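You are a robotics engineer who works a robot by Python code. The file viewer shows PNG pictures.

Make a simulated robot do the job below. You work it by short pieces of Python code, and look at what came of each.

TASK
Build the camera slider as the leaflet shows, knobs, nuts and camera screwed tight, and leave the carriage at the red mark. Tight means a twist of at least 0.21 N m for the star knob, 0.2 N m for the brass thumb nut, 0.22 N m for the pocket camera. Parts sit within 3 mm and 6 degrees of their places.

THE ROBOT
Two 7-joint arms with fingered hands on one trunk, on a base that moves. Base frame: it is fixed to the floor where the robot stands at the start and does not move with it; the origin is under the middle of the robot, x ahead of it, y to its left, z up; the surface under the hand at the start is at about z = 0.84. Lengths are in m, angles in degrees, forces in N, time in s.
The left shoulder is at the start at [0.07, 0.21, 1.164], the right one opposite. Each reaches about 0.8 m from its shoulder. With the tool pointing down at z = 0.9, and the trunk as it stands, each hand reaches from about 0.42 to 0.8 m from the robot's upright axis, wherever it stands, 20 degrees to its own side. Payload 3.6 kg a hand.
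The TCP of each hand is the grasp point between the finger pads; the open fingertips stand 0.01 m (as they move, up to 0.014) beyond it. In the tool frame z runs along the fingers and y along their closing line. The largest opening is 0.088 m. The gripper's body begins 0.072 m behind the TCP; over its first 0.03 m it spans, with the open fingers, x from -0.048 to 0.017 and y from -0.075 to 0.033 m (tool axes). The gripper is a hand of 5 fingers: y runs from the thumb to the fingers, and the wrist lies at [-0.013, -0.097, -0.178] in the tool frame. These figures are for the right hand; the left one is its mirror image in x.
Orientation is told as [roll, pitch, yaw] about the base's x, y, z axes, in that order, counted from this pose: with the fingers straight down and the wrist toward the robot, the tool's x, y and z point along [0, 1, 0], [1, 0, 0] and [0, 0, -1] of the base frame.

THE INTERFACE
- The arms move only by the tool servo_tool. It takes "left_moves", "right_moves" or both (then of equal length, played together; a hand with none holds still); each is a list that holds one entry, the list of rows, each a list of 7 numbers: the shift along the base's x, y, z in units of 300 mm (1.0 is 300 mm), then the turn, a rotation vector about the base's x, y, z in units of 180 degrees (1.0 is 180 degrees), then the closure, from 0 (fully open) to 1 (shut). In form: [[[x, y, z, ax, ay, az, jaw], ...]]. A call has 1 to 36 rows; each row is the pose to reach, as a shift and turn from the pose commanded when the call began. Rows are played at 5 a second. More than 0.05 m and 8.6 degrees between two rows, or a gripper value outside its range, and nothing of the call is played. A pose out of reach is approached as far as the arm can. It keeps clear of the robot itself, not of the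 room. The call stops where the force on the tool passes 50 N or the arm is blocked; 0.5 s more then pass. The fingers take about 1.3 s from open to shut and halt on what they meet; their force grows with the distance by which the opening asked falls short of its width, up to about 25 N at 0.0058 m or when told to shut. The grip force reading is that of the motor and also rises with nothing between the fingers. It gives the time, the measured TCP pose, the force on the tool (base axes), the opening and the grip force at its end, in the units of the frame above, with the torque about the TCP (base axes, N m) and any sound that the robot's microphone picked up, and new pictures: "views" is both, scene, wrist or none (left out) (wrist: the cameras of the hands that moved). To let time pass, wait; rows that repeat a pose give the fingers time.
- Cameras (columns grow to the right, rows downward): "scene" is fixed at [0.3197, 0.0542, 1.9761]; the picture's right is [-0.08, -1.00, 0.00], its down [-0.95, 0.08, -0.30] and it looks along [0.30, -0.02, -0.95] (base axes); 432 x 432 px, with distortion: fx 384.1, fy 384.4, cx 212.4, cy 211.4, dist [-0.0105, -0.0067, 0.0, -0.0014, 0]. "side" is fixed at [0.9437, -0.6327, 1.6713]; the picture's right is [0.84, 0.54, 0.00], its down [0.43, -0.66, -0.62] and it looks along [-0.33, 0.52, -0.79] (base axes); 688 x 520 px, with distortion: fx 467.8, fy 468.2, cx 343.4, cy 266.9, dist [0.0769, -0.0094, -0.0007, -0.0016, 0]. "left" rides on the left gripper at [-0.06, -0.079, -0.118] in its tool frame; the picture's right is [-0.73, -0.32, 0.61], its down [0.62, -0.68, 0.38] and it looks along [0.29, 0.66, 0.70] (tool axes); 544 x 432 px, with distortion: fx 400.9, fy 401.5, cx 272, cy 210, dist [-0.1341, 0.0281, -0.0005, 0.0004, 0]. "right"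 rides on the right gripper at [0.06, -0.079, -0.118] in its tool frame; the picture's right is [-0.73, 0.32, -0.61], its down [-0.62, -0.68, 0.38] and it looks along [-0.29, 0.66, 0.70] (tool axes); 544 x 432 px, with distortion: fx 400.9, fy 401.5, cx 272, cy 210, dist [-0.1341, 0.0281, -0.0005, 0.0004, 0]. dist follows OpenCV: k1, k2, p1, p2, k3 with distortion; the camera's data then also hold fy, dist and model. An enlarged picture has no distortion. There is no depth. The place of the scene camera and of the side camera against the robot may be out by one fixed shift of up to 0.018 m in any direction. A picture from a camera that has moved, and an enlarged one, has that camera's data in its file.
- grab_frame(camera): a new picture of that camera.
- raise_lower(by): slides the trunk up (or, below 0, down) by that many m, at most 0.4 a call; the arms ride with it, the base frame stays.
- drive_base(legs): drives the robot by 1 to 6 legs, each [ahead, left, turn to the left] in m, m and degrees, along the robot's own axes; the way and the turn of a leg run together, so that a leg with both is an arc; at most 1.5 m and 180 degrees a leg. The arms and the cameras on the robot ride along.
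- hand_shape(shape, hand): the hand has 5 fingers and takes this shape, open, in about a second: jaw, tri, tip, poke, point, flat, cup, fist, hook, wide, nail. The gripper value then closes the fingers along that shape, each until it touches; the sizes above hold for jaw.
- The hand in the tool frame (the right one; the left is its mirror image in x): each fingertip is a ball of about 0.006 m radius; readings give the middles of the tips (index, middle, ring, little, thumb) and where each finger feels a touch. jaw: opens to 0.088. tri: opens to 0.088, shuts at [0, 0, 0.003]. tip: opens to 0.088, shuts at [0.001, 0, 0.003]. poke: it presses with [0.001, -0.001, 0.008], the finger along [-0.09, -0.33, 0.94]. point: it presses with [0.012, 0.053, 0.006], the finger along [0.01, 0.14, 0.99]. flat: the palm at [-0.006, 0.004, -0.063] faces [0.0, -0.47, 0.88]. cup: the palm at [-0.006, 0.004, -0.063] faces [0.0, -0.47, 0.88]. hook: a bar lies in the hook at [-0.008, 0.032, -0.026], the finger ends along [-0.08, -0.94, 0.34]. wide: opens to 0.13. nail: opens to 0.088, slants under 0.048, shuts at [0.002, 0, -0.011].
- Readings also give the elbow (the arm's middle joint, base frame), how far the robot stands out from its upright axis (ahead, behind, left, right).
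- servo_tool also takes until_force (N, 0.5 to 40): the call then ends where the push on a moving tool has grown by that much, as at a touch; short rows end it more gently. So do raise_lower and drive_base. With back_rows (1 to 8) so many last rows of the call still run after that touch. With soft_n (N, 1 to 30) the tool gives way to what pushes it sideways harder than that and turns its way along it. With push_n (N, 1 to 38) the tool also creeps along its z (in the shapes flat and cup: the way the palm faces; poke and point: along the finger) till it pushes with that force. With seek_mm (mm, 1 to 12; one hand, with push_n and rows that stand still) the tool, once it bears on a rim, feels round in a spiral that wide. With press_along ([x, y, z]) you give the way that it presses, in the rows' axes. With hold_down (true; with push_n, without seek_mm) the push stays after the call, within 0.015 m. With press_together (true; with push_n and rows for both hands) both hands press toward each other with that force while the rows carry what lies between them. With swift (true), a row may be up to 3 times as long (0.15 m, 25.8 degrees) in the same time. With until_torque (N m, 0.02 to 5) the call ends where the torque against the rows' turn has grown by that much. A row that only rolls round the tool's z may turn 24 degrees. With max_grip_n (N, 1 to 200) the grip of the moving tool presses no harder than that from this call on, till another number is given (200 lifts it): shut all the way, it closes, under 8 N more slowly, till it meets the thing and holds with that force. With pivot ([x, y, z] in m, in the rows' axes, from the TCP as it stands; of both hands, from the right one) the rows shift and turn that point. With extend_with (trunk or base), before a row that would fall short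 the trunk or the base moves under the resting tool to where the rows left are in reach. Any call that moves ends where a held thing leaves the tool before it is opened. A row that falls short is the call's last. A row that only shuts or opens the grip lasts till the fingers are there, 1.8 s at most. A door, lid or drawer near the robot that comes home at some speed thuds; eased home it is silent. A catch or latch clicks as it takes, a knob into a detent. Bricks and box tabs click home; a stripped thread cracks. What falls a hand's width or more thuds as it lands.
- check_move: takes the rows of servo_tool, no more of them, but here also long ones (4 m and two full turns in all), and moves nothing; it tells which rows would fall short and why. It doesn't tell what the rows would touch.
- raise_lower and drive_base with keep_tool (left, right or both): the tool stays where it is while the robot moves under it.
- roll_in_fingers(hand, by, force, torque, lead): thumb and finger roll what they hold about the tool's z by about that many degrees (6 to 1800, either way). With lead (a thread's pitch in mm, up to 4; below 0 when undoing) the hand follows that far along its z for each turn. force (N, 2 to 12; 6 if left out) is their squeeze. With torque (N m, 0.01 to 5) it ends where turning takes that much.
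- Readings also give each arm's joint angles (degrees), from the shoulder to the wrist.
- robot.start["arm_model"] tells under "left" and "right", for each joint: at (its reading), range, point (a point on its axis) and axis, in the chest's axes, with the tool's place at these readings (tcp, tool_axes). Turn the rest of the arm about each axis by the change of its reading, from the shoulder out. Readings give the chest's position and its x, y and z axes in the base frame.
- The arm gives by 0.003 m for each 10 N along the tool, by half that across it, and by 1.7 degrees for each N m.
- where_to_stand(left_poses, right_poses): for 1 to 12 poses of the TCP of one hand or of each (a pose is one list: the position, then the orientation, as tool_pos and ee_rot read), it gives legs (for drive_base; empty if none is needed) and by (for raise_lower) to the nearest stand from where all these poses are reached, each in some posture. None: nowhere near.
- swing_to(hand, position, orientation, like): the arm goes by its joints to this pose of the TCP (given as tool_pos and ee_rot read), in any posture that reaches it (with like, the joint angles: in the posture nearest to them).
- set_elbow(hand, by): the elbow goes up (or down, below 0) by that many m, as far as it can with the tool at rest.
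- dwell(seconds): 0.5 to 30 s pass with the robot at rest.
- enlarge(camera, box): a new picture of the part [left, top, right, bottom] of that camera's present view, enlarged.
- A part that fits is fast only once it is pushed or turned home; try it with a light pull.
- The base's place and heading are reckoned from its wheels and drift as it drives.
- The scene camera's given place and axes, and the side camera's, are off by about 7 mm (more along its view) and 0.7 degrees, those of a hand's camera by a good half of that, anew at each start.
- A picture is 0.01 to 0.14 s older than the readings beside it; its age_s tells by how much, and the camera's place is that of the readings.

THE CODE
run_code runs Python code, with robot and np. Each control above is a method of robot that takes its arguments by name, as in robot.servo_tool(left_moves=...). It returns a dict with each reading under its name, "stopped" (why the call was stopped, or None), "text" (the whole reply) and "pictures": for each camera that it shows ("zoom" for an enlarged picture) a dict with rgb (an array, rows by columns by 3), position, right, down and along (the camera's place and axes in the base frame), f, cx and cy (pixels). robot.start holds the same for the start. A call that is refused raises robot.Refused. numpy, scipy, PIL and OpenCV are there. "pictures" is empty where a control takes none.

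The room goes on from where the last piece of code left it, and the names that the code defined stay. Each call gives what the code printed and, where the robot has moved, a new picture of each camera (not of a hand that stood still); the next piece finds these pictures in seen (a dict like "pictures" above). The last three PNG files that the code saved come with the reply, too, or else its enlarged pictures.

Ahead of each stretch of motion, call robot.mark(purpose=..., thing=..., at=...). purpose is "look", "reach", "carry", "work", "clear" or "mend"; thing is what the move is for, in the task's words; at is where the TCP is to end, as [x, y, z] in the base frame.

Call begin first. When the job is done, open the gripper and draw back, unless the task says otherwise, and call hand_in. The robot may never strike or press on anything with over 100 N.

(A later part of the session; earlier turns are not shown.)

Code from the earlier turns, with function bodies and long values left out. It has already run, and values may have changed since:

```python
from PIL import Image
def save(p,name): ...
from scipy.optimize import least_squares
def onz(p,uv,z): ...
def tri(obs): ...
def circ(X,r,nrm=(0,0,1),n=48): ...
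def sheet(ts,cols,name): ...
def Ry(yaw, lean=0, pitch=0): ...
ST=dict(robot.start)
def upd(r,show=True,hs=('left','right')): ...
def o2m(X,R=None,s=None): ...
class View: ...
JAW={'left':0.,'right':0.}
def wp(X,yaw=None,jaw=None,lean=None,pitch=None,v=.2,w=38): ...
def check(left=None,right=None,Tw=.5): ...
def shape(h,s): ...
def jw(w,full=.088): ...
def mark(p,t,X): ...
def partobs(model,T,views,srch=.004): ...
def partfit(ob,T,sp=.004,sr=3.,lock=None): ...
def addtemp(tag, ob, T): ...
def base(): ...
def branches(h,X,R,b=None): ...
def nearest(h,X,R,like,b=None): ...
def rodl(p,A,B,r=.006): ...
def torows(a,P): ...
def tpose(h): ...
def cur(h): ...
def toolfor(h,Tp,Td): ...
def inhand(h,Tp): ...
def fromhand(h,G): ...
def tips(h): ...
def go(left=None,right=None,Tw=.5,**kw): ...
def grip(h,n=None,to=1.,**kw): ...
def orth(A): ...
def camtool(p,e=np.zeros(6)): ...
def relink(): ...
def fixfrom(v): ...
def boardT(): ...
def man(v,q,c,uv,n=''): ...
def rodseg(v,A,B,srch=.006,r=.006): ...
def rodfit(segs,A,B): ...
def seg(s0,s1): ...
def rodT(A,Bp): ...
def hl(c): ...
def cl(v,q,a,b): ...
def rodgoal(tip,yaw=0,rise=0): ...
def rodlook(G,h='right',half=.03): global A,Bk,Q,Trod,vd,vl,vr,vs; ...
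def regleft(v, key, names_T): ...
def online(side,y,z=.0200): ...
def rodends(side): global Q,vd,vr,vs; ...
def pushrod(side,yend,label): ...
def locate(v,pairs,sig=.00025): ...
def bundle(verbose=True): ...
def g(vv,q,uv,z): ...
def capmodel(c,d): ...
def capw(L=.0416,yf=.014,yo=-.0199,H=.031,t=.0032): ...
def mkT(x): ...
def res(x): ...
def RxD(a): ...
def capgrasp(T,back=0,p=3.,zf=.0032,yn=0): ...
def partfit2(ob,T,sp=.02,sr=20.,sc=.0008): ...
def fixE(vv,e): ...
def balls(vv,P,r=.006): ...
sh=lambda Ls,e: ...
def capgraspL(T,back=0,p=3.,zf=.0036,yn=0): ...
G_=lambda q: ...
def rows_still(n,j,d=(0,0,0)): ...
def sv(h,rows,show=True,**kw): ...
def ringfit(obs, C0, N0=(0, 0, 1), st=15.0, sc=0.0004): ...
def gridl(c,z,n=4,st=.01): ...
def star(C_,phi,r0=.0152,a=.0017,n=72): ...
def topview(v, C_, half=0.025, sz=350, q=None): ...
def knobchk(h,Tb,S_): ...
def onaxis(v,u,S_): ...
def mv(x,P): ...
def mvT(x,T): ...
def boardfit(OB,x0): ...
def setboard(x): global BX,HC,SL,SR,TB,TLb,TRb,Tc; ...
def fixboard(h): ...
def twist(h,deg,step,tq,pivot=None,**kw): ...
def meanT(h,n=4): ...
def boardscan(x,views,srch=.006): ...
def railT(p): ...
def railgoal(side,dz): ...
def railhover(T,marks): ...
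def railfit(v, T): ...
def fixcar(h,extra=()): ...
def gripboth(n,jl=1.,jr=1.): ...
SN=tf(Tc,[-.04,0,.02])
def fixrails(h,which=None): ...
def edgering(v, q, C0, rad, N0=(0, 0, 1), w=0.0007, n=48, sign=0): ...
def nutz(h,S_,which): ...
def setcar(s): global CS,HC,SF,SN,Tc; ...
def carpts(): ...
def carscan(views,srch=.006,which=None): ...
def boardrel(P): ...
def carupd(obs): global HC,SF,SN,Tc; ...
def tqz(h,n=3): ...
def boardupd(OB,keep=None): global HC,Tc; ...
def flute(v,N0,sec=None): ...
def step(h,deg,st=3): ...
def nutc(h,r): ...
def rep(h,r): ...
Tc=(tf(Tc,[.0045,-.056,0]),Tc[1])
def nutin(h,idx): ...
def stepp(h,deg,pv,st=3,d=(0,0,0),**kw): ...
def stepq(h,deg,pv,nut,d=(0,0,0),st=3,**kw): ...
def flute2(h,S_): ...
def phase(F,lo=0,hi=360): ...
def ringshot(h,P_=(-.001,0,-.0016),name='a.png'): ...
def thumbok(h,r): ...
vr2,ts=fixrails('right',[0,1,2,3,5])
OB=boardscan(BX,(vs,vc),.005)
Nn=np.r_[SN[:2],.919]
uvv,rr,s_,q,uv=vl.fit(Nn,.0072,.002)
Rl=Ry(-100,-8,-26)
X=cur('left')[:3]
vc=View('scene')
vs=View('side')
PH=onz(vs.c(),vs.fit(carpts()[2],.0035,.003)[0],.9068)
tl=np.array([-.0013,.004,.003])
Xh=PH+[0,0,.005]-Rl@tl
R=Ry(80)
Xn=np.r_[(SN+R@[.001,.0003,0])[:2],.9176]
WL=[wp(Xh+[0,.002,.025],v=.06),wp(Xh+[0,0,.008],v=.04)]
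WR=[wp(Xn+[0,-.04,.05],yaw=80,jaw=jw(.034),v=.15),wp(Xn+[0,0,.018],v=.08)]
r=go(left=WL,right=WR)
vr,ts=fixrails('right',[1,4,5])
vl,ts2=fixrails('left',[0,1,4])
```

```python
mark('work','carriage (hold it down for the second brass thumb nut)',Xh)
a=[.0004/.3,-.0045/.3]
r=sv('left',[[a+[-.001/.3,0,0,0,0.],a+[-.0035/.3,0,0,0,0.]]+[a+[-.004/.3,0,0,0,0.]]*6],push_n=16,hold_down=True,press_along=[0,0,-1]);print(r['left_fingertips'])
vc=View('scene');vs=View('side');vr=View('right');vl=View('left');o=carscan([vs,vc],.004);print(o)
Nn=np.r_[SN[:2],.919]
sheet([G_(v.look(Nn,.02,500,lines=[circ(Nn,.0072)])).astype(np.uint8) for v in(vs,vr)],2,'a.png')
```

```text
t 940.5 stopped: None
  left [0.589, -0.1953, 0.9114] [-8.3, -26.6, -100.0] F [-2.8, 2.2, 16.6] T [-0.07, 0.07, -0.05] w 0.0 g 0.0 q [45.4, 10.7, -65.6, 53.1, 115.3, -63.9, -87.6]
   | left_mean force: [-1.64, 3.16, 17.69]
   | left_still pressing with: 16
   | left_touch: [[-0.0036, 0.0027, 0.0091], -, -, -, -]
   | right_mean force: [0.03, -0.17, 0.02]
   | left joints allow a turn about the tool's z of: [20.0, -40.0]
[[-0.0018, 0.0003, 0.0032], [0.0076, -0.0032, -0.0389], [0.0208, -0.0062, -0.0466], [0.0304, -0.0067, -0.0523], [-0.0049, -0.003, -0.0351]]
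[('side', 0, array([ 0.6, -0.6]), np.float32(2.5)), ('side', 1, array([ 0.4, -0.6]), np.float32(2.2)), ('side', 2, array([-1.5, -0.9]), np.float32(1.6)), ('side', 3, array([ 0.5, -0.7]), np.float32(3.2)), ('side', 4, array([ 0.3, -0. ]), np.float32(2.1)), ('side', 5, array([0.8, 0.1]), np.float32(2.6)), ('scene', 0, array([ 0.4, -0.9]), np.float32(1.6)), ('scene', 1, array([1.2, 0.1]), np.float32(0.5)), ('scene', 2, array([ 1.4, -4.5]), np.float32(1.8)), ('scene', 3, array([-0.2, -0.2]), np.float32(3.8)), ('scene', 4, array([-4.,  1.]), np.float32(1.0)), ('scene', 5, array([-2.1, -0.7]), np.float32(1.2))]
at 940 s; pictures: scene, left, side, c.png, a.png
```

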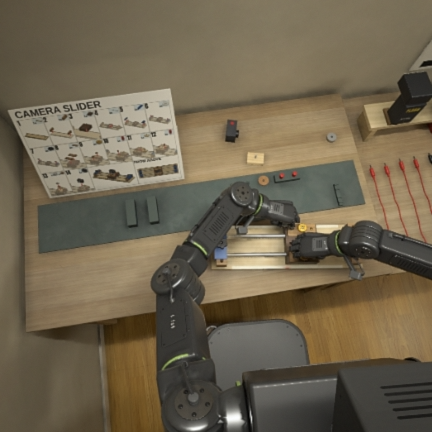

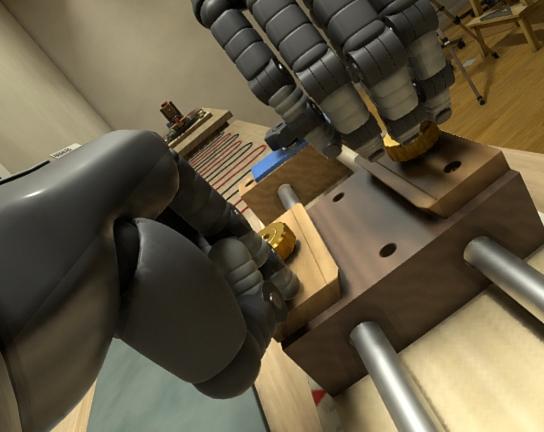

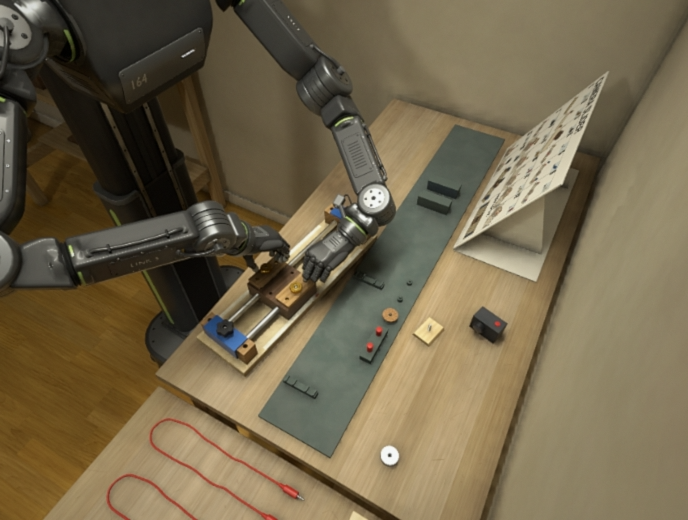

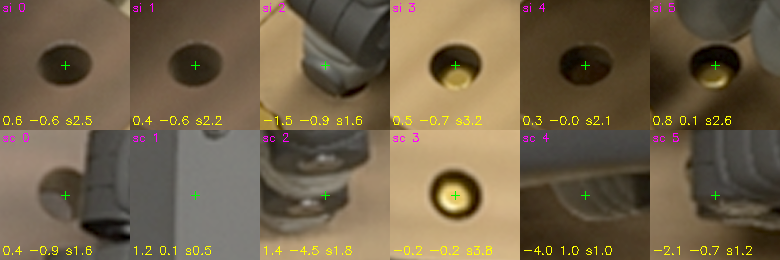

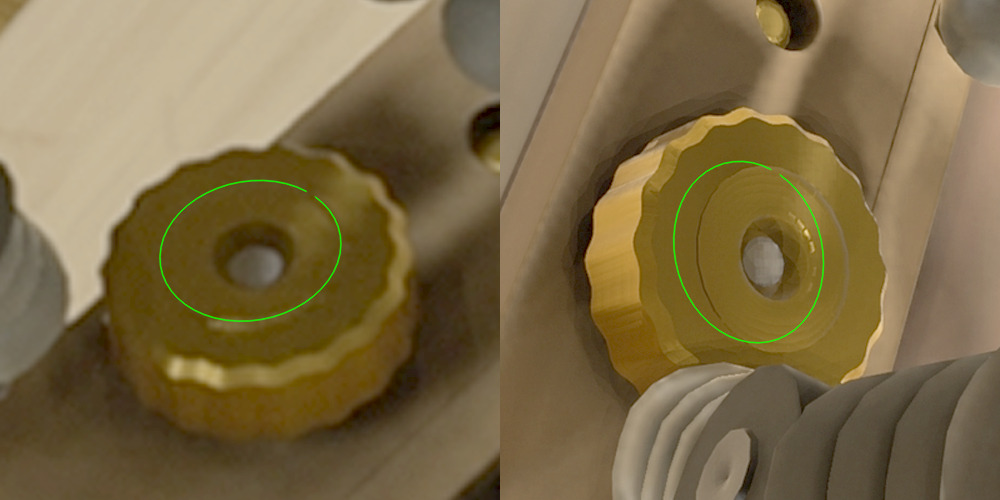

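```python
carupd([(vs,0),(vs,1),(vs,3),(vc,3)])
qs=vs.look(Nn,.02,500);qr=vr.look(Nn,.02,500);ur=vr.tov(qr,(272,258));us=vs.tov(qs,(255,258))
vr2,ts=fixrails('right',[1]);vr.key=vr2.key
N1,e=tri([(vr.c(),ur),(vs.c(),us)]);print(N1,e,SN)
R=Ry(80);Xn=N1+R@[.001,.0003,0]+[0,0,-.0016]
mark('work','second brass thumb nut',Xn)
r=go(right=[wp(Xn+[0,0,.008],yaw=80,lean=0,pitch=0,jaw=jw(.033),v=.04),wp(Xn,jaw=jw(.032),v=.03)],hold=1);print(r['right_fingertips'])
def ringshot(h,P_=(-.001,0,-.0016),name='a.png'):
    v=View(h);X,R=o2m(*camtool(v.virt));q=v.look(X,.022,600,lines=[circ(X+R@np.array(P_),.0072)]);im=(255*(q['rgb']/255.)**.55).astype(np.uint8);Image.fromarray(im).save(name);return v,q
v,q=ringshot('right')
```

```text
carriage [ 0.5433 -0.2238  0.897 ] yaw -4.6 rel to board [  1.5 -39.4] res [0.3, -0.4, 0.2, -0.5, 0.1, -0.5, 0.6, -1.0]
Traceback (most recent call last):
  File "code93", line 7, in locate
    s=least_squares(lambda e:np.r_[res(e).ravel()/sig,e[:3]/np.radians(.05),e[3:]/.0008],np.zeros(6),x_scale=1e-3,loss='soft_l1');PIC[v.key]=s.x;print('res mm',(res(s.x)*1e3).round(2).tolist());fixfrom(v)
  File "code93", line 7, in <lambda>
    s=least_squares(lambda e:np.r_[res(e).ravel()/sig,e[:3]/np.radians(.05),e[3:]/.0008],np.zeros(6),x_scale=1e-3,loss='soft_l1');PIC[v.key]=s.x;print('res mm',(res(s.x)*1e3).round(2).tolist());fixfrom(v)
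                                   ~~~^^^
  File "code93", line 6, in res
    c=corr(v.virt,e);return ((np.atleast_2d(proj(c,Xs))-U)/c['f']*((Xs-c['position'])@c['along'])[:,None])
                                            ~~~~^^^^^^
  File "code7", line 19, in proj
    X=np.atleast_2d(np.array(X,float)); c=(X-np.array(p['position']))@camR(p)
                                           ~^~~~~~~~~~~~~~~~~~~~~~~~
ValueError: operands could not be broadcast together with shapes (1,0) (3,)
at 940 s; pictures: none, as the robot has not moved
```

```python
N1=onz(vs.c(),us,.9195);print(N1,SN)
p4=onz(vs.c(),vs.fit(carpts()[4],.0035,.002)[0],.9073);p5=onz(vs.c(),vs.fit(carpts()[5],.0035,.002)[0],.9073)
locate(vr,[(N1,ur),(p4,vr.fit(p4,.0035,.003)[0]),(p5,vr.fit(p5,.0035,.003)[0])])
R=Ry(80);Xn=N1+R@[.001,.0003,0]+[0,0,-.0016]
mark('work','second brass thumb nut',Xn)
r=go(right=[wp(Xn+[0,0,.008],yaw=80,lean=0,pitch=0,jaw=jw(.033),v=.04),wp(Xn,jaw=jw(.032),v=.03)],hold=1);print(r['right_fingertips'])
def ringshot(h,P_=(-.001,0,-.0016),name='a.png'):
    v=View(h);X,R=o2m(*camtool(v.virt));q=v.look(X,.022,600,lines=[circ(X+R@np.array(P_),.0072)]);im=(255*(q['rgb']/255.)**.55).astype(np.uint8);Image.fromarray(im).save(name);return v,q
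v,q=ringshot('right')
```

```text
[ 0.5043 -0.2209  0.9195] [ 0.5035 -0.2206  0.917 ]
res mm [[0.16, 0.09], [-0.17, -0.1], [-0.05, 0.03]]
right true-read [-0.1  1.1 -1.4] true [ 0.5012 -0.2178  0.9343]
t 942.8 stopped: None
  right [0.5059, -0.2231, 0.9195] [-0.2, 0.1, 80.4] F [-0.6, -0.2, 0.2] T [-0.02, 0.03, -0.01] w 0.0313 g 0.0 q [38.3, 50.7, -72.8, 112.6, 68.1, -45.8, -28.1]
   | left_still pressing with: 16
   | left_touch: [[-0.0033, 0.0021, 0.008], -, -, -, -]
   | right joints allow a turn about the tool's z of: [100.0, -190.0]
[[0.0051, 0.0219, 0.0029], [-0.0097, 0.0219, 0.0031], [-0.0236, 0.0228, 0.0002], [-0.0351, 0.0249, -0.0099], [0.0001, -0.0229, 0.0028]]
at 943 s; pictures: scene, right, side, a.png
```

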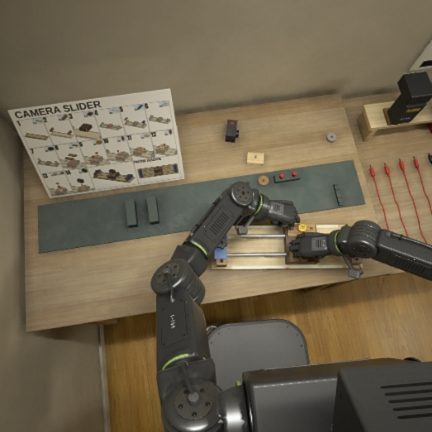

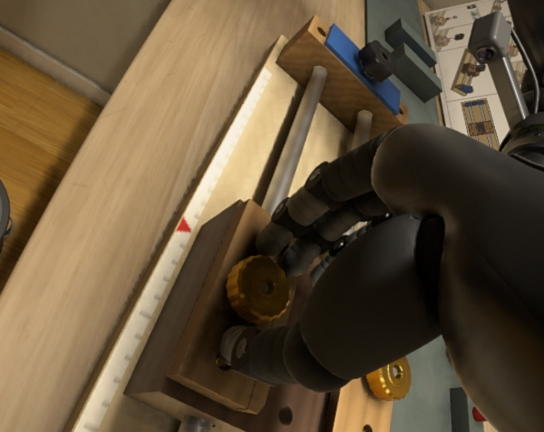

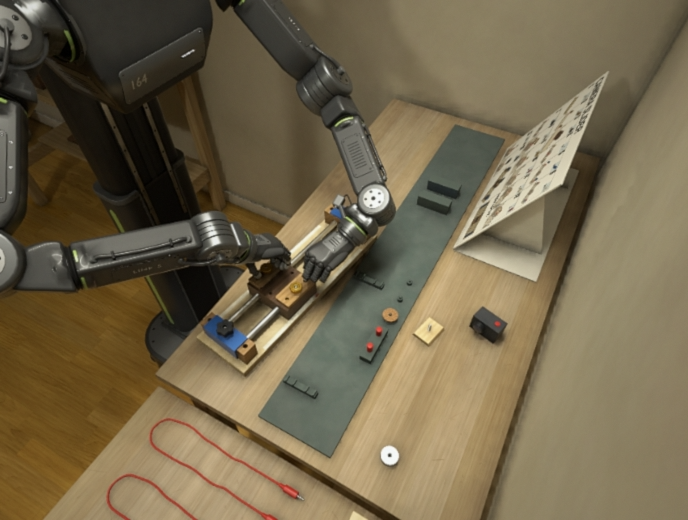

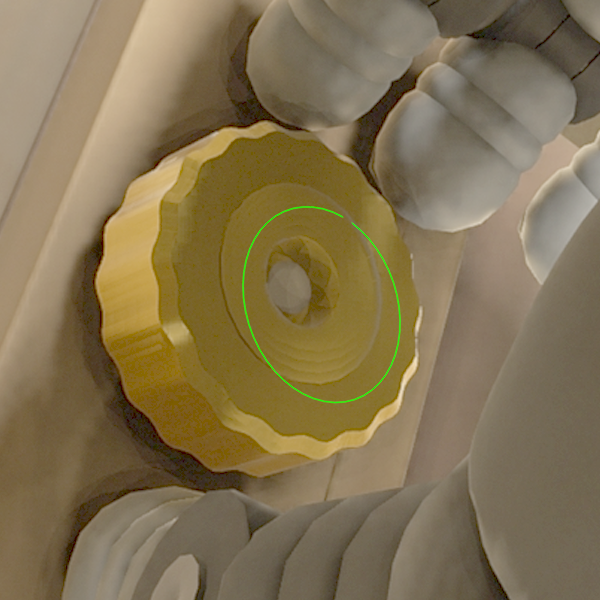

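```python
X,R=tpose('right');dd=list(R@np.array([.0018,.0008,.0011])/.3)+[0,0,0]
r=robot.servo_tool(right_moves=[[dd+[JAW['right']],dd+[JAW['right']],dd+[1.]]],views='none',max_grip_n=25);JAW['right']=1.;upd(r,False);rep('right',r)
PV=[-.0012,-.0005,0]
r=stepq('right',12,PV,PV)
for i in range(3):
    if not thumbok('right',r) or r['right_ft_torque'][2]>=.24: break
    r=stepq('right',4,[-.002,-.010,0] if r['right_ft_torque'][2]>.1 or i==0 else PV,PV)
v,q=ringshot('right')
```

```text
yaw 80.4 Tz -0.05 F [-0.7, -1.0, 3.2] g 13.4 tips [[4.5, 15.1, 4.1], [-9.6, 14.2, 4.1], [-21.7, 12.2, 1.1], [-0.3, -16.5, 2.9]] touch [[0.0035, 0.0115, 0.0048], None, None, None, None] None
yaw 68.1 Tz -0.07 F [-1.1, -2.9, 2.0] g 25.1 tips [[7.2, 13.7, 4.9], [-9.7, 12.7, 3.3], [-22.8, 6.0, 0.7], [-0.1, -9.1, 2.3]] touch [[0.0073, 0.014, 0.004], [-0.0083, 0.0108, 0.0056], None, None, [0.0002, -0.0083, 0.0018]] None
   F tool [-0.1 -3.1 -2. ] Tz about nut -0.066 other F [-0.5, 3.1, 15.4]
at 946 s; pictures: scene, right, left, side, a.png
```

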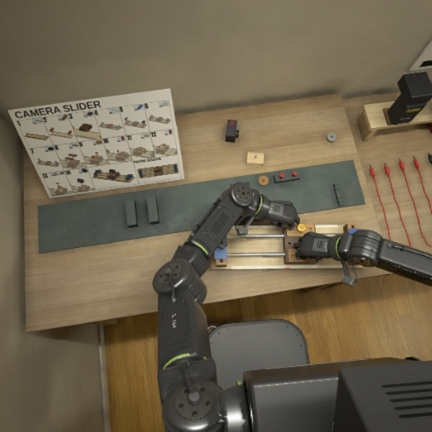

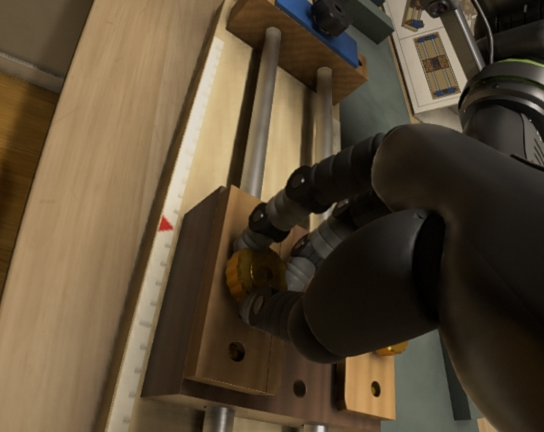

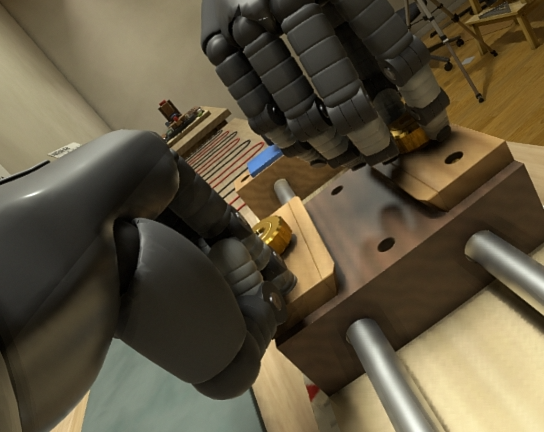

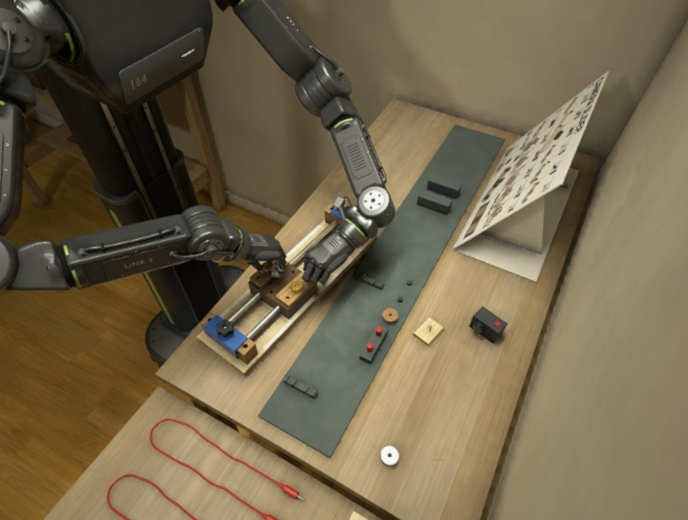

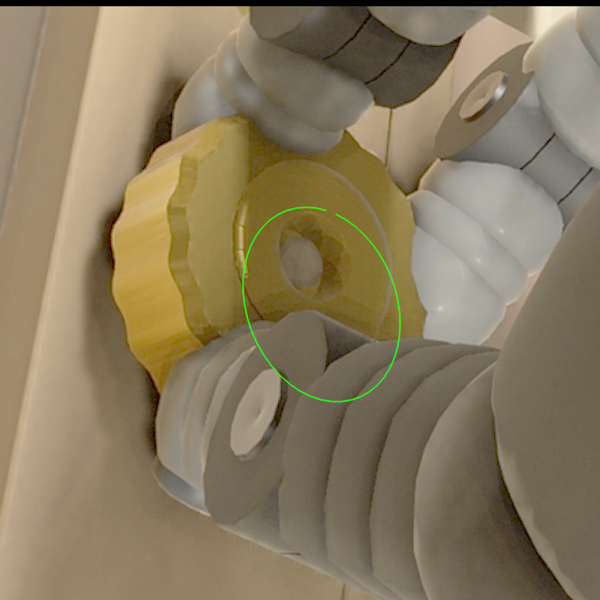

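```python
X=cur('right')[:3];mark('mend','second brass thumb nut',X+[0,0,.0013])
JAW['right']=jw(.016)
r=go(right=[wp(X+[0,0,.0013],jaw=jw(.033),v=.002),wp(X+[0,0,.0014],yaw=84,lean=0,pitch=0,v=.002)],hold=1);print(r['right_fingertips'])
vs=View('side');o=carscan([vs],.004);print(o)
v,q=ringshot('right');qs=vs.look(Nn,.02,500,lines=[circ(Nn,.0072)]);save(qs,'b.png')
```

```text
t 949.3 stopped: None
  right [0.5036, -0.2219, 0.9193] [0.0, 0.1, 84.1] F [-0.4, 0.1, 0.1] T [0.01, -0.05, 0.03] w 0.034 g 0.1 q [40.4, 50.3, -74.8, 111.6, 71.8, -46.4, -32.9]
   | left_still pressing with: 16
   | left_touch: [[-0.0006, 0.0021, 0.0039], -, -, -, -]
   | right joints allow a turn about the tool's z of: [80.0, -190.0]
[[0.0045, 0.023, 0.0021], [-0.0083, 0.0227, 0.0038], [-0.0231, 0.023, 0.0004], [-0.0352, 0.0242, -0.01], [-0.0002, -0.0238, 0.0026]]
[('side', 0, array([-0.3, -0.4]), np.float32(2.3)), ('side', 1, array([-0.3, -0.3]), np.float32(1.6)), ('side', 2, array([-0.1, -2.6]), np.float32(1.4)), ('side', 3, array([-0.4, -0.4]), np.float32(3.2)), ('side', 4, array([-0.6,  0.4]), np.float32(1.8)), ('side', 5, array([-2.6,  5.1]), np.float32(1.0))]
at 949 s; pictures: scene, right, side, c.png, a.png, b.png
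```

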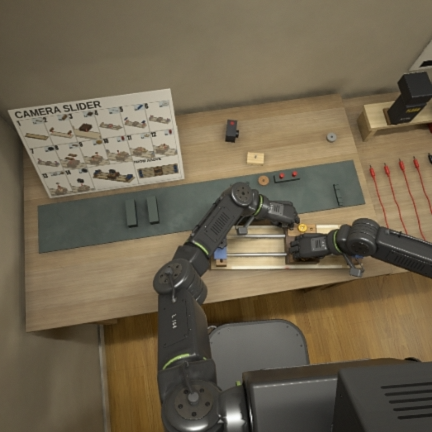

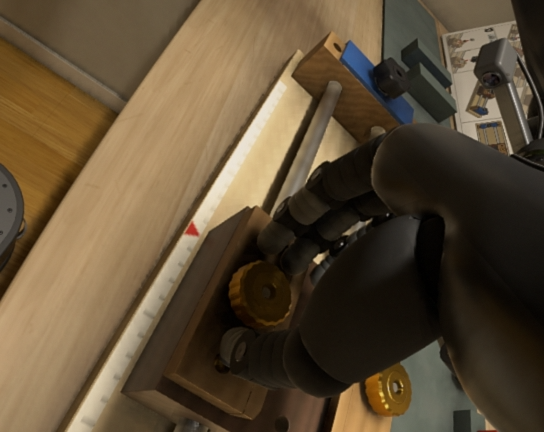

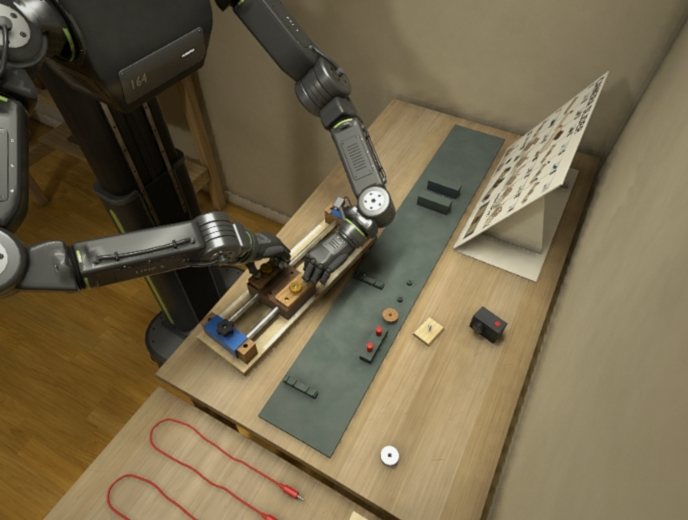

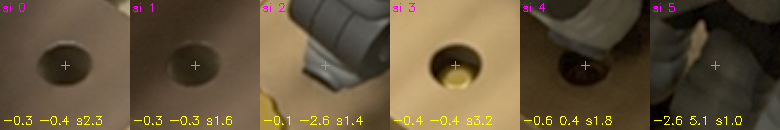

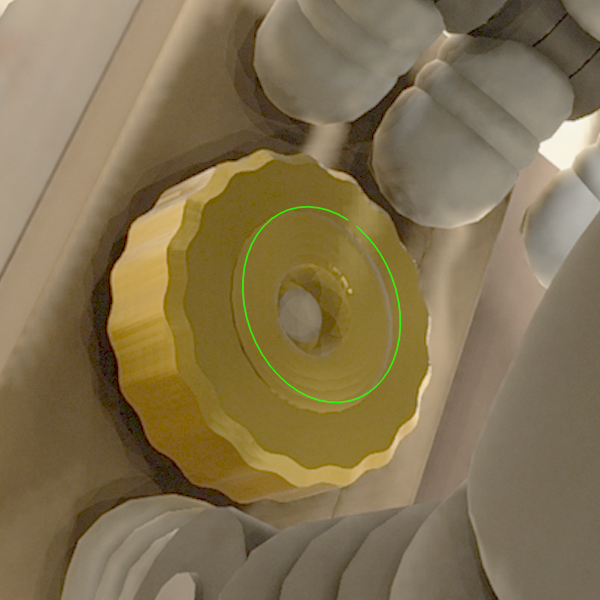

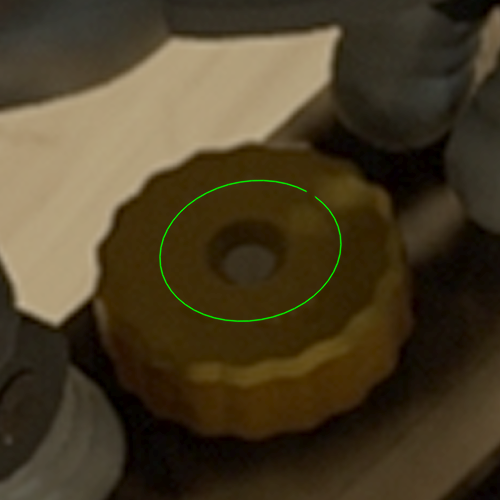

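```python
mark('work','second brass thumb nut',cur('right')[:3])
X,R=tpose('right');dd=list(R@np.array([.0006,-.0003,0])/.3)+[0,0,0]
r=robot.servo_tool(right_moves=[[dd+[JAW['right']],dd+[1.],dd+[1.],dd+[1.]]],views='none',max_grip_n=15);JAW['right']=1.;upd(r,False);rep('right',r)
PV=[-.0016,-.0008,0]
r=stepq('right',9,PV,PV)
v,q=ringshot('right')
```

```text
yaw 84.1 Tz 0.05 F [-0.4, -0.6, -0.5] g 15.1 tips [[5.6, 14.0, 3.2], [-9.7, 12.7, 3.1], [-23.3, 7.6, 0.5], [-0.3, -15.8, 2.3]] touch [[0.0029, 0.0116, 0.0031], [-0.0074, 0.0105, 0.0029], None, None, [0.0005, -0.0111, 0.0025]] None
yaw 75.2 Tz 0.06 F [-0.2, -0.7, 0.4] g 14.4 tips [[5.3, 12.6, 2.9], [-9.2, 14.1, 2.9], [-23.3, 7.6, 0.5], [-2.0, -15.4, 2.3]] touch [[0.0033, 0.0113, 0.0027], [-0.0075, 0.01, 0.0029], None, None, [-0.0021, -0.0117, 0.0027]] None
   F tool [ 0.  -0.7 -0.4] Tz about nut 0.061 other F [-1.7, 2.7, 16.2]
at 952 s; pictures: scene, right, side, a.png
```

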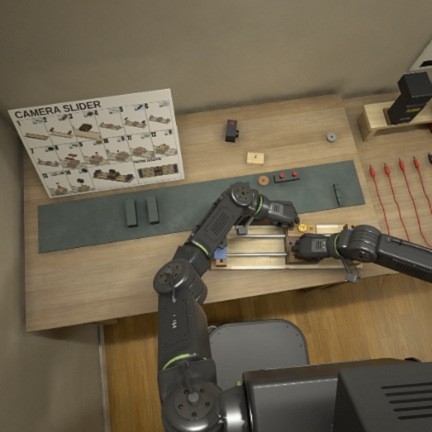

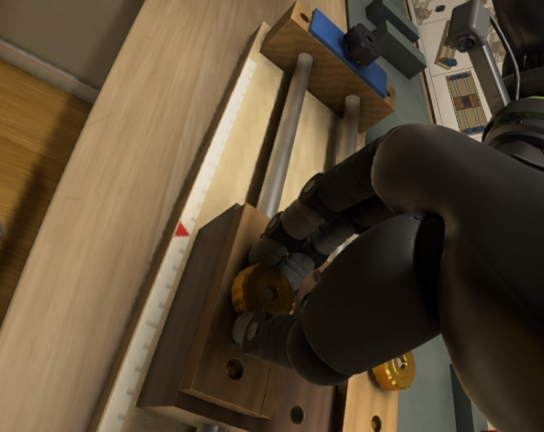

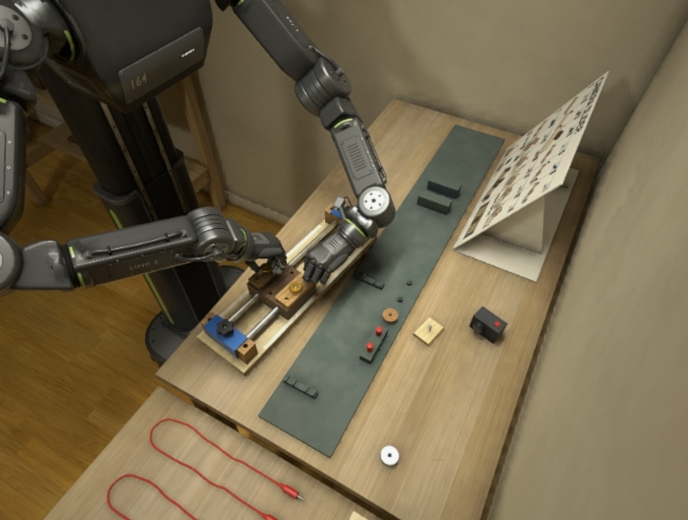

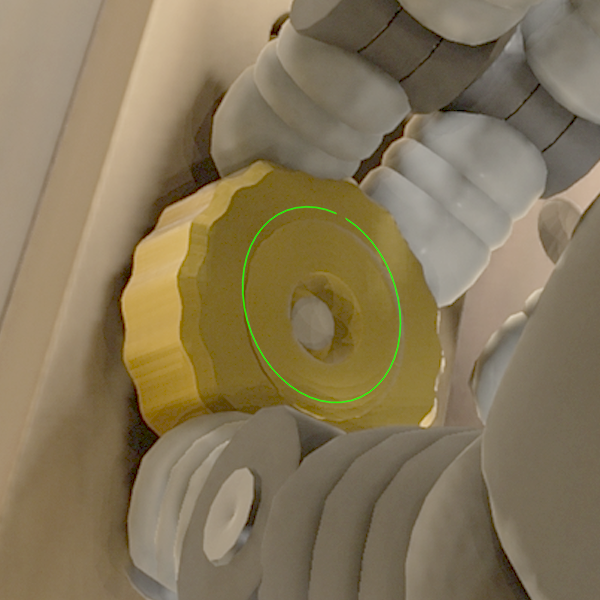

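```python
r=stepq('right',6,PV,PV,max_grip_n=24)
for i in range(8):
    T_=r['right_ft_torque'][2]
    if not thumbok('right',r) or T_>=.25 or r['right_ee_rot'][2]<30 or abs(r['right_ft_force'][0])>9: break
    r=stepq('right',6,PV,PV) if T_<.1 else stepq('right',4,[-.002,-.008,0],PV)
v,q=ringshot('right')
```

```text
yaw 69.1 Tz 0.01 F [-0.9, -1.7, -0.5] g 24.3 tips [[7.4, 11.4, 3.6], [-9.6, 13.5, 4.1], [-23.2, 5.4, 0.1], [0.0, -15.5, 1.9]] touch [[0.0055, 0.0091, 0.0033], [-0.0079, 0.0103, 0.0035], None, None, [-0.0005, -0.0121, 0.0016]] None
   F tool [ 0.2 -1.9  0.5] Tz about nut 0.013 other F [-1.9, 1.9, 16.1]
yaw 63.2 Tz 0.08 F [-0.1, -2.2, 0.2] g 24.1 tips [[7.4, 11.4, 3.6], [-9.6, 13.5, 4.1], [-23.2, 5.4, 0.1], [0.0, -15.5, 1.9]] touch [[0.0061, 0.0085, 0.0033], [-0.0092, 0.0101, 0.004], None, None, [-0.0018, -0.0119, 0.0015]] None
   F tool [-0.9 -2.  -0.2] Tz about nut 0.082 other F [-2.6, 3.5, 16.0]
yaw 57.1 Tz 0.12 F [-6.7, 0.0, 0.9] g 24.1 tips [[5.6, 10.4, 3.2], [-12.1, 13.0, 3.8], [-23.2, 5.4, 0.1], [0.2, -15.7, 2.0]] touch [[0.0044, 0.0085, 0.0026], [-0.0095, 0.0114, 0.0038], None, None, [0.0003, -0.0106, 0.0019]] None
   F tool [ 5.6 -3.6 -0.9] Tz about nut 0.13 other F [0.2, 3.5, 14.6]
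yaw 53.0 Tz 0.01 F [1.6, 7.3, 0.5] g 24.1 tips [[6.0, 4.7, 1.9], [-8.9, 5.4, 1.6], [-23.0, 3.3, -0.3], [9.0, 2.8, -1.9]] touch [None, [-0.0081, 0.004, 0.002], None, None, None] None
   F tool [ 3.1  6.8 -0.5] Tz about nut 0.002 other F [-4.0, 1.9, 13.7]
at 956 s; pictures: scene, right, side, a.png
```

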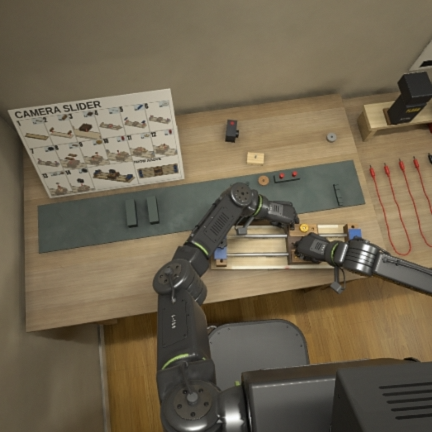

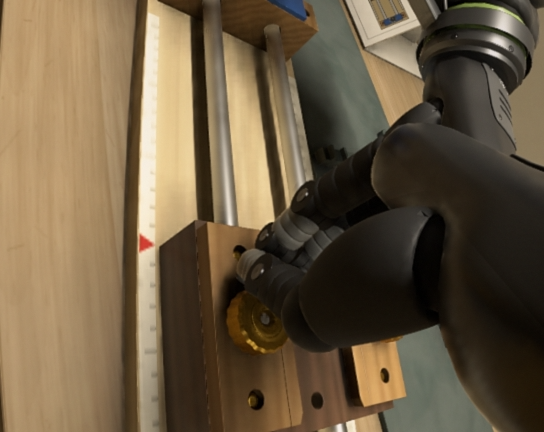

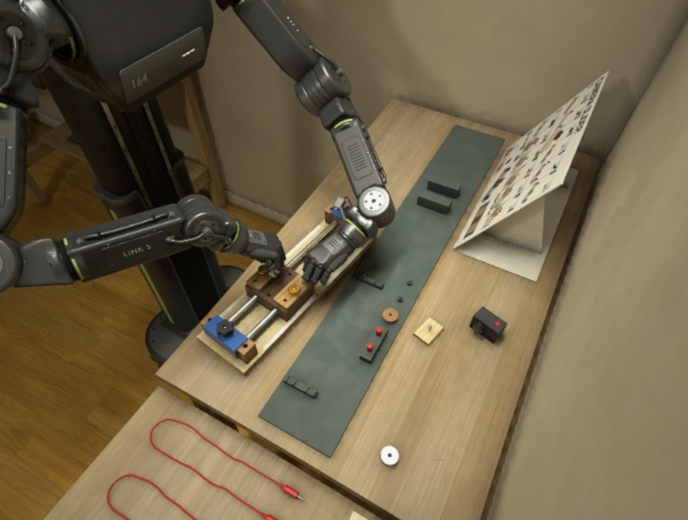

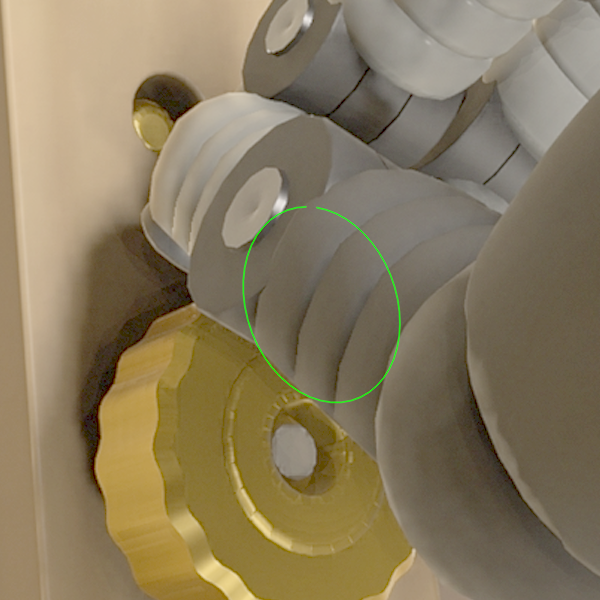

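```python
mark('mend','second brass thumb nut',cur('right')[:3]+[0,0,.016])
r=sv('right',[[[0,.001/.3,.003/.3,0,0,0,.95],[0,.001/.3,.009/.3,0,0,0,.9],[0,0,.015/.3,0,0,0,.8],[0,0,.016/.3,0,0,0,.6]]]);print(r['left_fingertips'][0],r['left_ft_force'])
vc=View('scene');vs=View('side');o=carscan([vc,vs],.009);Image.open('c.png').save('b.png');OB=boardscan(BX,(vs,vc),.006)
```

```text
t 957.2 stopped: None
  right [0.5046, -0.2231, 0.9355] [0.2, 0.2, 52.9] F [0.3, 0.1, 0.3] T [0.0, 0.0, -0.02] w 0.0329 g 0.1 q [28.0, 51.0, -64.7, 123.0, 37.5, -51.1, 14.4]
   | left_still pressing with: 16
   | left_touch: [[-0.0016, 0.0049, 0.0046], -, -, -, -]
   | right joints allow a turn about the tool's z of: [40.0, -220.0]
[-0.0017, 0.004, 0.0037] [-2.1, -1.8, 16.7]
at 957 s; pictures: scene, right, side, b.png, c.png
```

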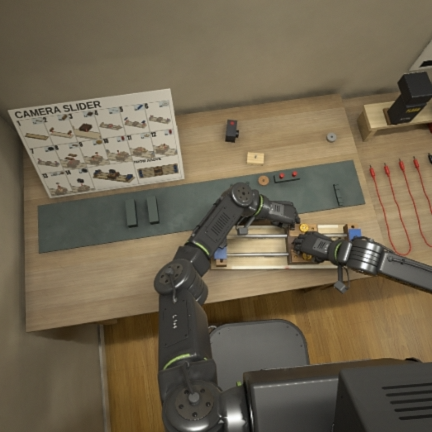

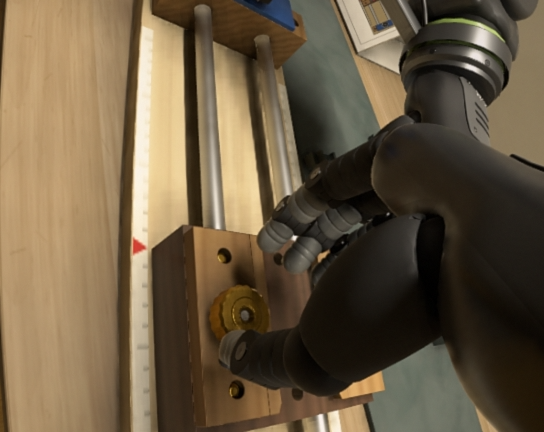

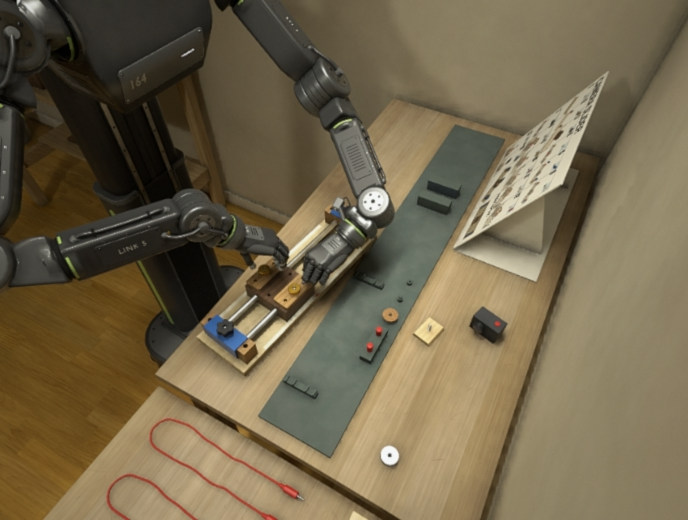

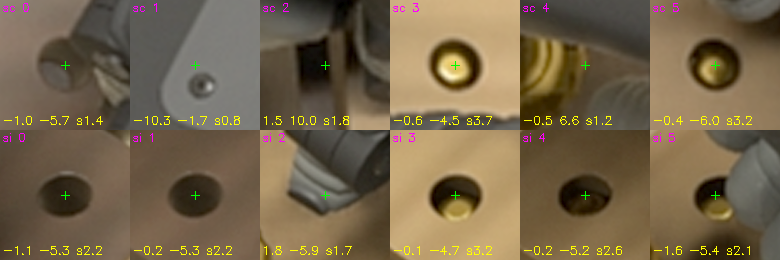

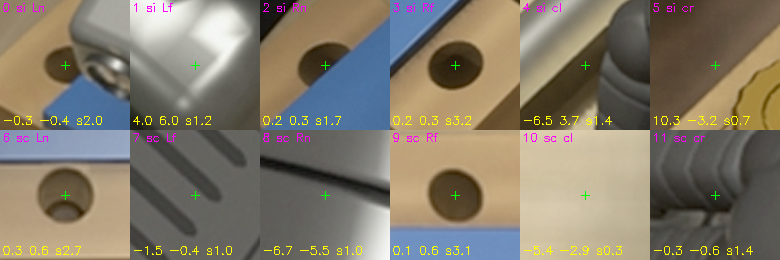

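```python
carupd([(vs,0),(vs,1),(vs,3),(vc,3)])
Nn=np.r_[SN[:2],.9193];qs=vs.look(Nn,.02,500);uvv,rr,s_,q,uv=vs.fit(Nn,.003,.002);N1=onz(vs.c(),uvv,.9193);print(N1,SN,s_)
vr,ts=fixrails('right',[4,5]);
R=Ry(88);Xn=np.r_[(SN+[.0004,0,0]+R@[.0002,.0003,0])[:2],.9185]
r=go(right=[wp(Xn+[0,0,.015],yaw=88,lean=0,pitch=0,jaw=jw(.034),v=.02),wp(Xn,jaw=jw(.032),v=.04)],hold=1);print(r['right_fingertips'])
v,q=ringshot('right',(0,0,-.001))
```

```text
carriage [ 0.5423 -0.229   0.897 ] yaw -3.79 rel to board [  0.9 -44.6] res [-1.6, -5.1, -0.5, -5.1, -0.9, -4.5, -0.2, -5.0]
[ 0.5022 -0.2263  0.9193] [ 0.5024 -0.2263  0.917 ] 1.8943199
res mm [[-0.03, -0.1], [-0.04, 0.03]]
right true-read [-2.4  2.9 -1.3] true [ 0.5022 -0.2202  0.9342]
t 959.9 stopped: None
  right [0.5037, -0.2276, 0.9204] [-0.2, -0.3, 88.2] F [0.4, -0.1, 0.6] T [-0.03, -0.04, 0.03] w 0.0322 g 0.0 q [41.7, 50.8, -75.4, 110.6, 76.7, -47.1, -39.9]
   | left_still pressing with: 16
   | left_touch: [[-0.0006, 0.0047, 0.0057], -, -, -, -]
   | right joints allow a turn about the tool's z of: [80.0, -180.0]
[[0.005, 0.0222, 0.0022], [-0.0094, 0.0224, 0.0031], [-0.0232, 0.0227, 0.0007], [-0.0367, 0.0251, -0.0103], [0.0001, -0.0231, 0.0028]]
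at 960 s; pictures: scene, right, side, a.png
```

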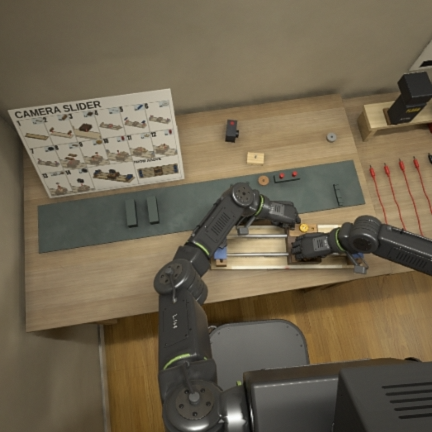

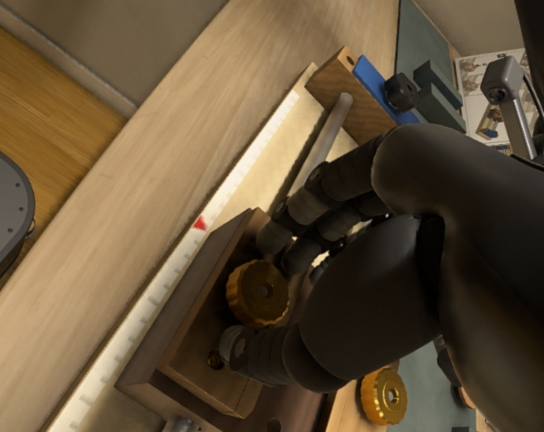

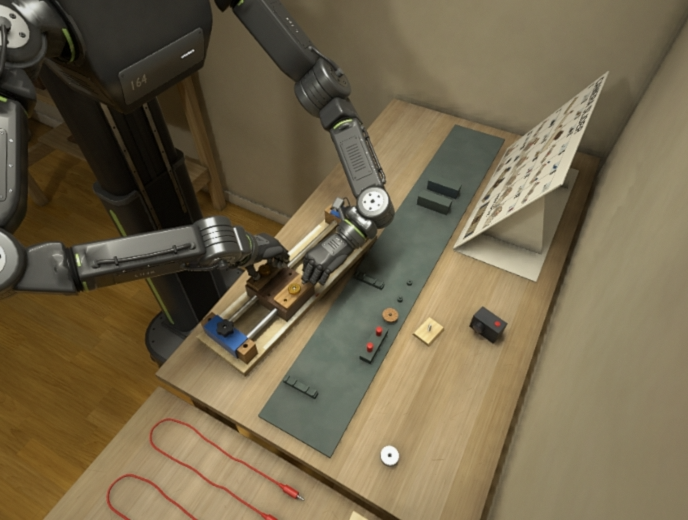

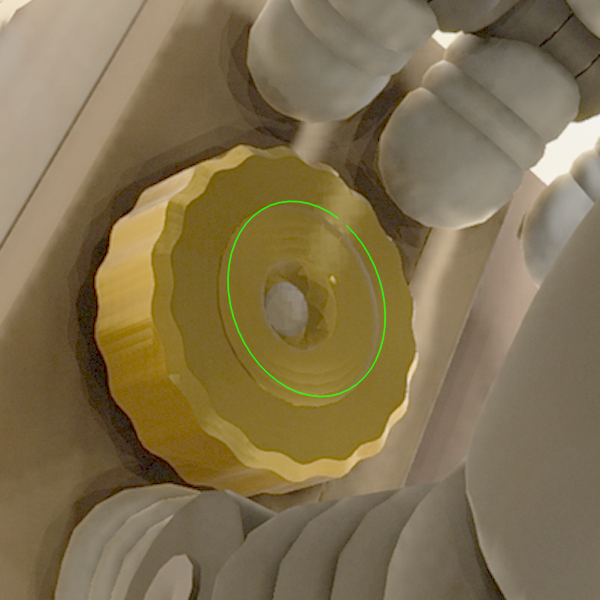

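```python
def ncen(h,r):
    T=r.get(h+'_touch')
    if T is None or any(T[i] is None for i in(0,1,4)): return None
    P_=np.array([T[i][:2] for i in(0,1,4)]);s=least_squares(lambda c:np.linalg.norm(P_-c,axis=1)-.0117,np.array([-.001,0.]),x_scale=1e-3);return s.x
mark('work','second brass thumb nut',cur('right')[:3])
dd=[0,0,-.0006/.3,0,0,0]
r=robot.servo_tool(right_moves=[[dd+[JAW['right']],dd+[1.],dd+[1.],dd+[1.]]],views='none',max_grip_n=18);JAW['right']=1.;upd(r,False);rep('right',r);print('nut',ncen('right',r))
PV=[-.0005,-.0008,0]
for i in range(4):
    c=ncen('right',r)
    if c is None or c[0]<-.0035 or not thumbok('right',r) or r['right_ft_torque'][2]>=.12: break
    r=stepq('right',6,PV,PV);print('nut',ncen('right',r))
v,q=ringshot('right',(0,0,-.001))
```

```text
yaw 88.2 Tz 0.02 F [-0.3, 0.1, 1.6] g 12.6 tips [[5.5, 13.7, 4.0], [-10.5, 13.1, 3.6], [-23.3, 7.8, 0.8], [-0.3, -14.9, 1.1]] touch [[0.0038, 0.0104, 0.0041], [-0.0076, 0.0096, 0.003], None, None, [0.0, -0.0119, 0.0028]] None
nut [-0.0012 -0.0002]
yaw 82.5 Tz 0.07 F [-4.3, -0.1, 0.6] g 18.2 tips [[5.5, 13.7, 4.0], [-10.5, 13.1, 3.6], [-23.3, 7.8, 0.8], [-0.9, -15.9, 1.6]] touch [[0.0039, 0.0109, 0.0045], [-0.0068, 0.0094, 0.0029], None, None, [-0.0011, -0.0124, 0.0024]] None
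   F tool [ 4.2 -0.7 -0.6] Tz about nut 0.074 other F [-0.8, -3.5, 16.5]
nut [-0.0002 -0.0004]
yaw 76.4 Tz 0.1 F [-3.8, 1.1, 1.0] g 18.1 tips [[6.5, 12.7, 4.1], [-8.4, 12.4, 2.2], [-23.3, 7.8, 0.8], [-1.7, -14.1, 2.2]] touch [[0.0044, 0.0107, 0.0038], [-0.0084, 0.01, 0.0026], None, None, [-0.0023, -0.0113, 0.0015]] None
   F tool [ 4.   0.2 -1. ] Tz about nut 0.103 other F [-1.1, -2.6, 15.9]
nut [-0.0015  0.0005]
yaw 70.4 Tz 0.16 F [-4.7, -0.3, 0.8] g 18.3 tips [[5.2, 14.1, 3.8], [-8.6, 13.4, 2.9], [-23.3, 7.8, 0.8], [-1.2, -15.1, 2.2]] touch [[0.0052, 0.0121, 0.0027], [-0.0081, 0.0101, 0.0029], None, None, [-0.0012, -0.0121, 0.002]] None
   F tool [ 4.3 -1.9 -0.8] Tz about nut 0.164 other F [-1.7, -2.1, 16.1]
nut [-0.0003  0.0008]
at 964 s; pictures: scene, right, side, a.png
```

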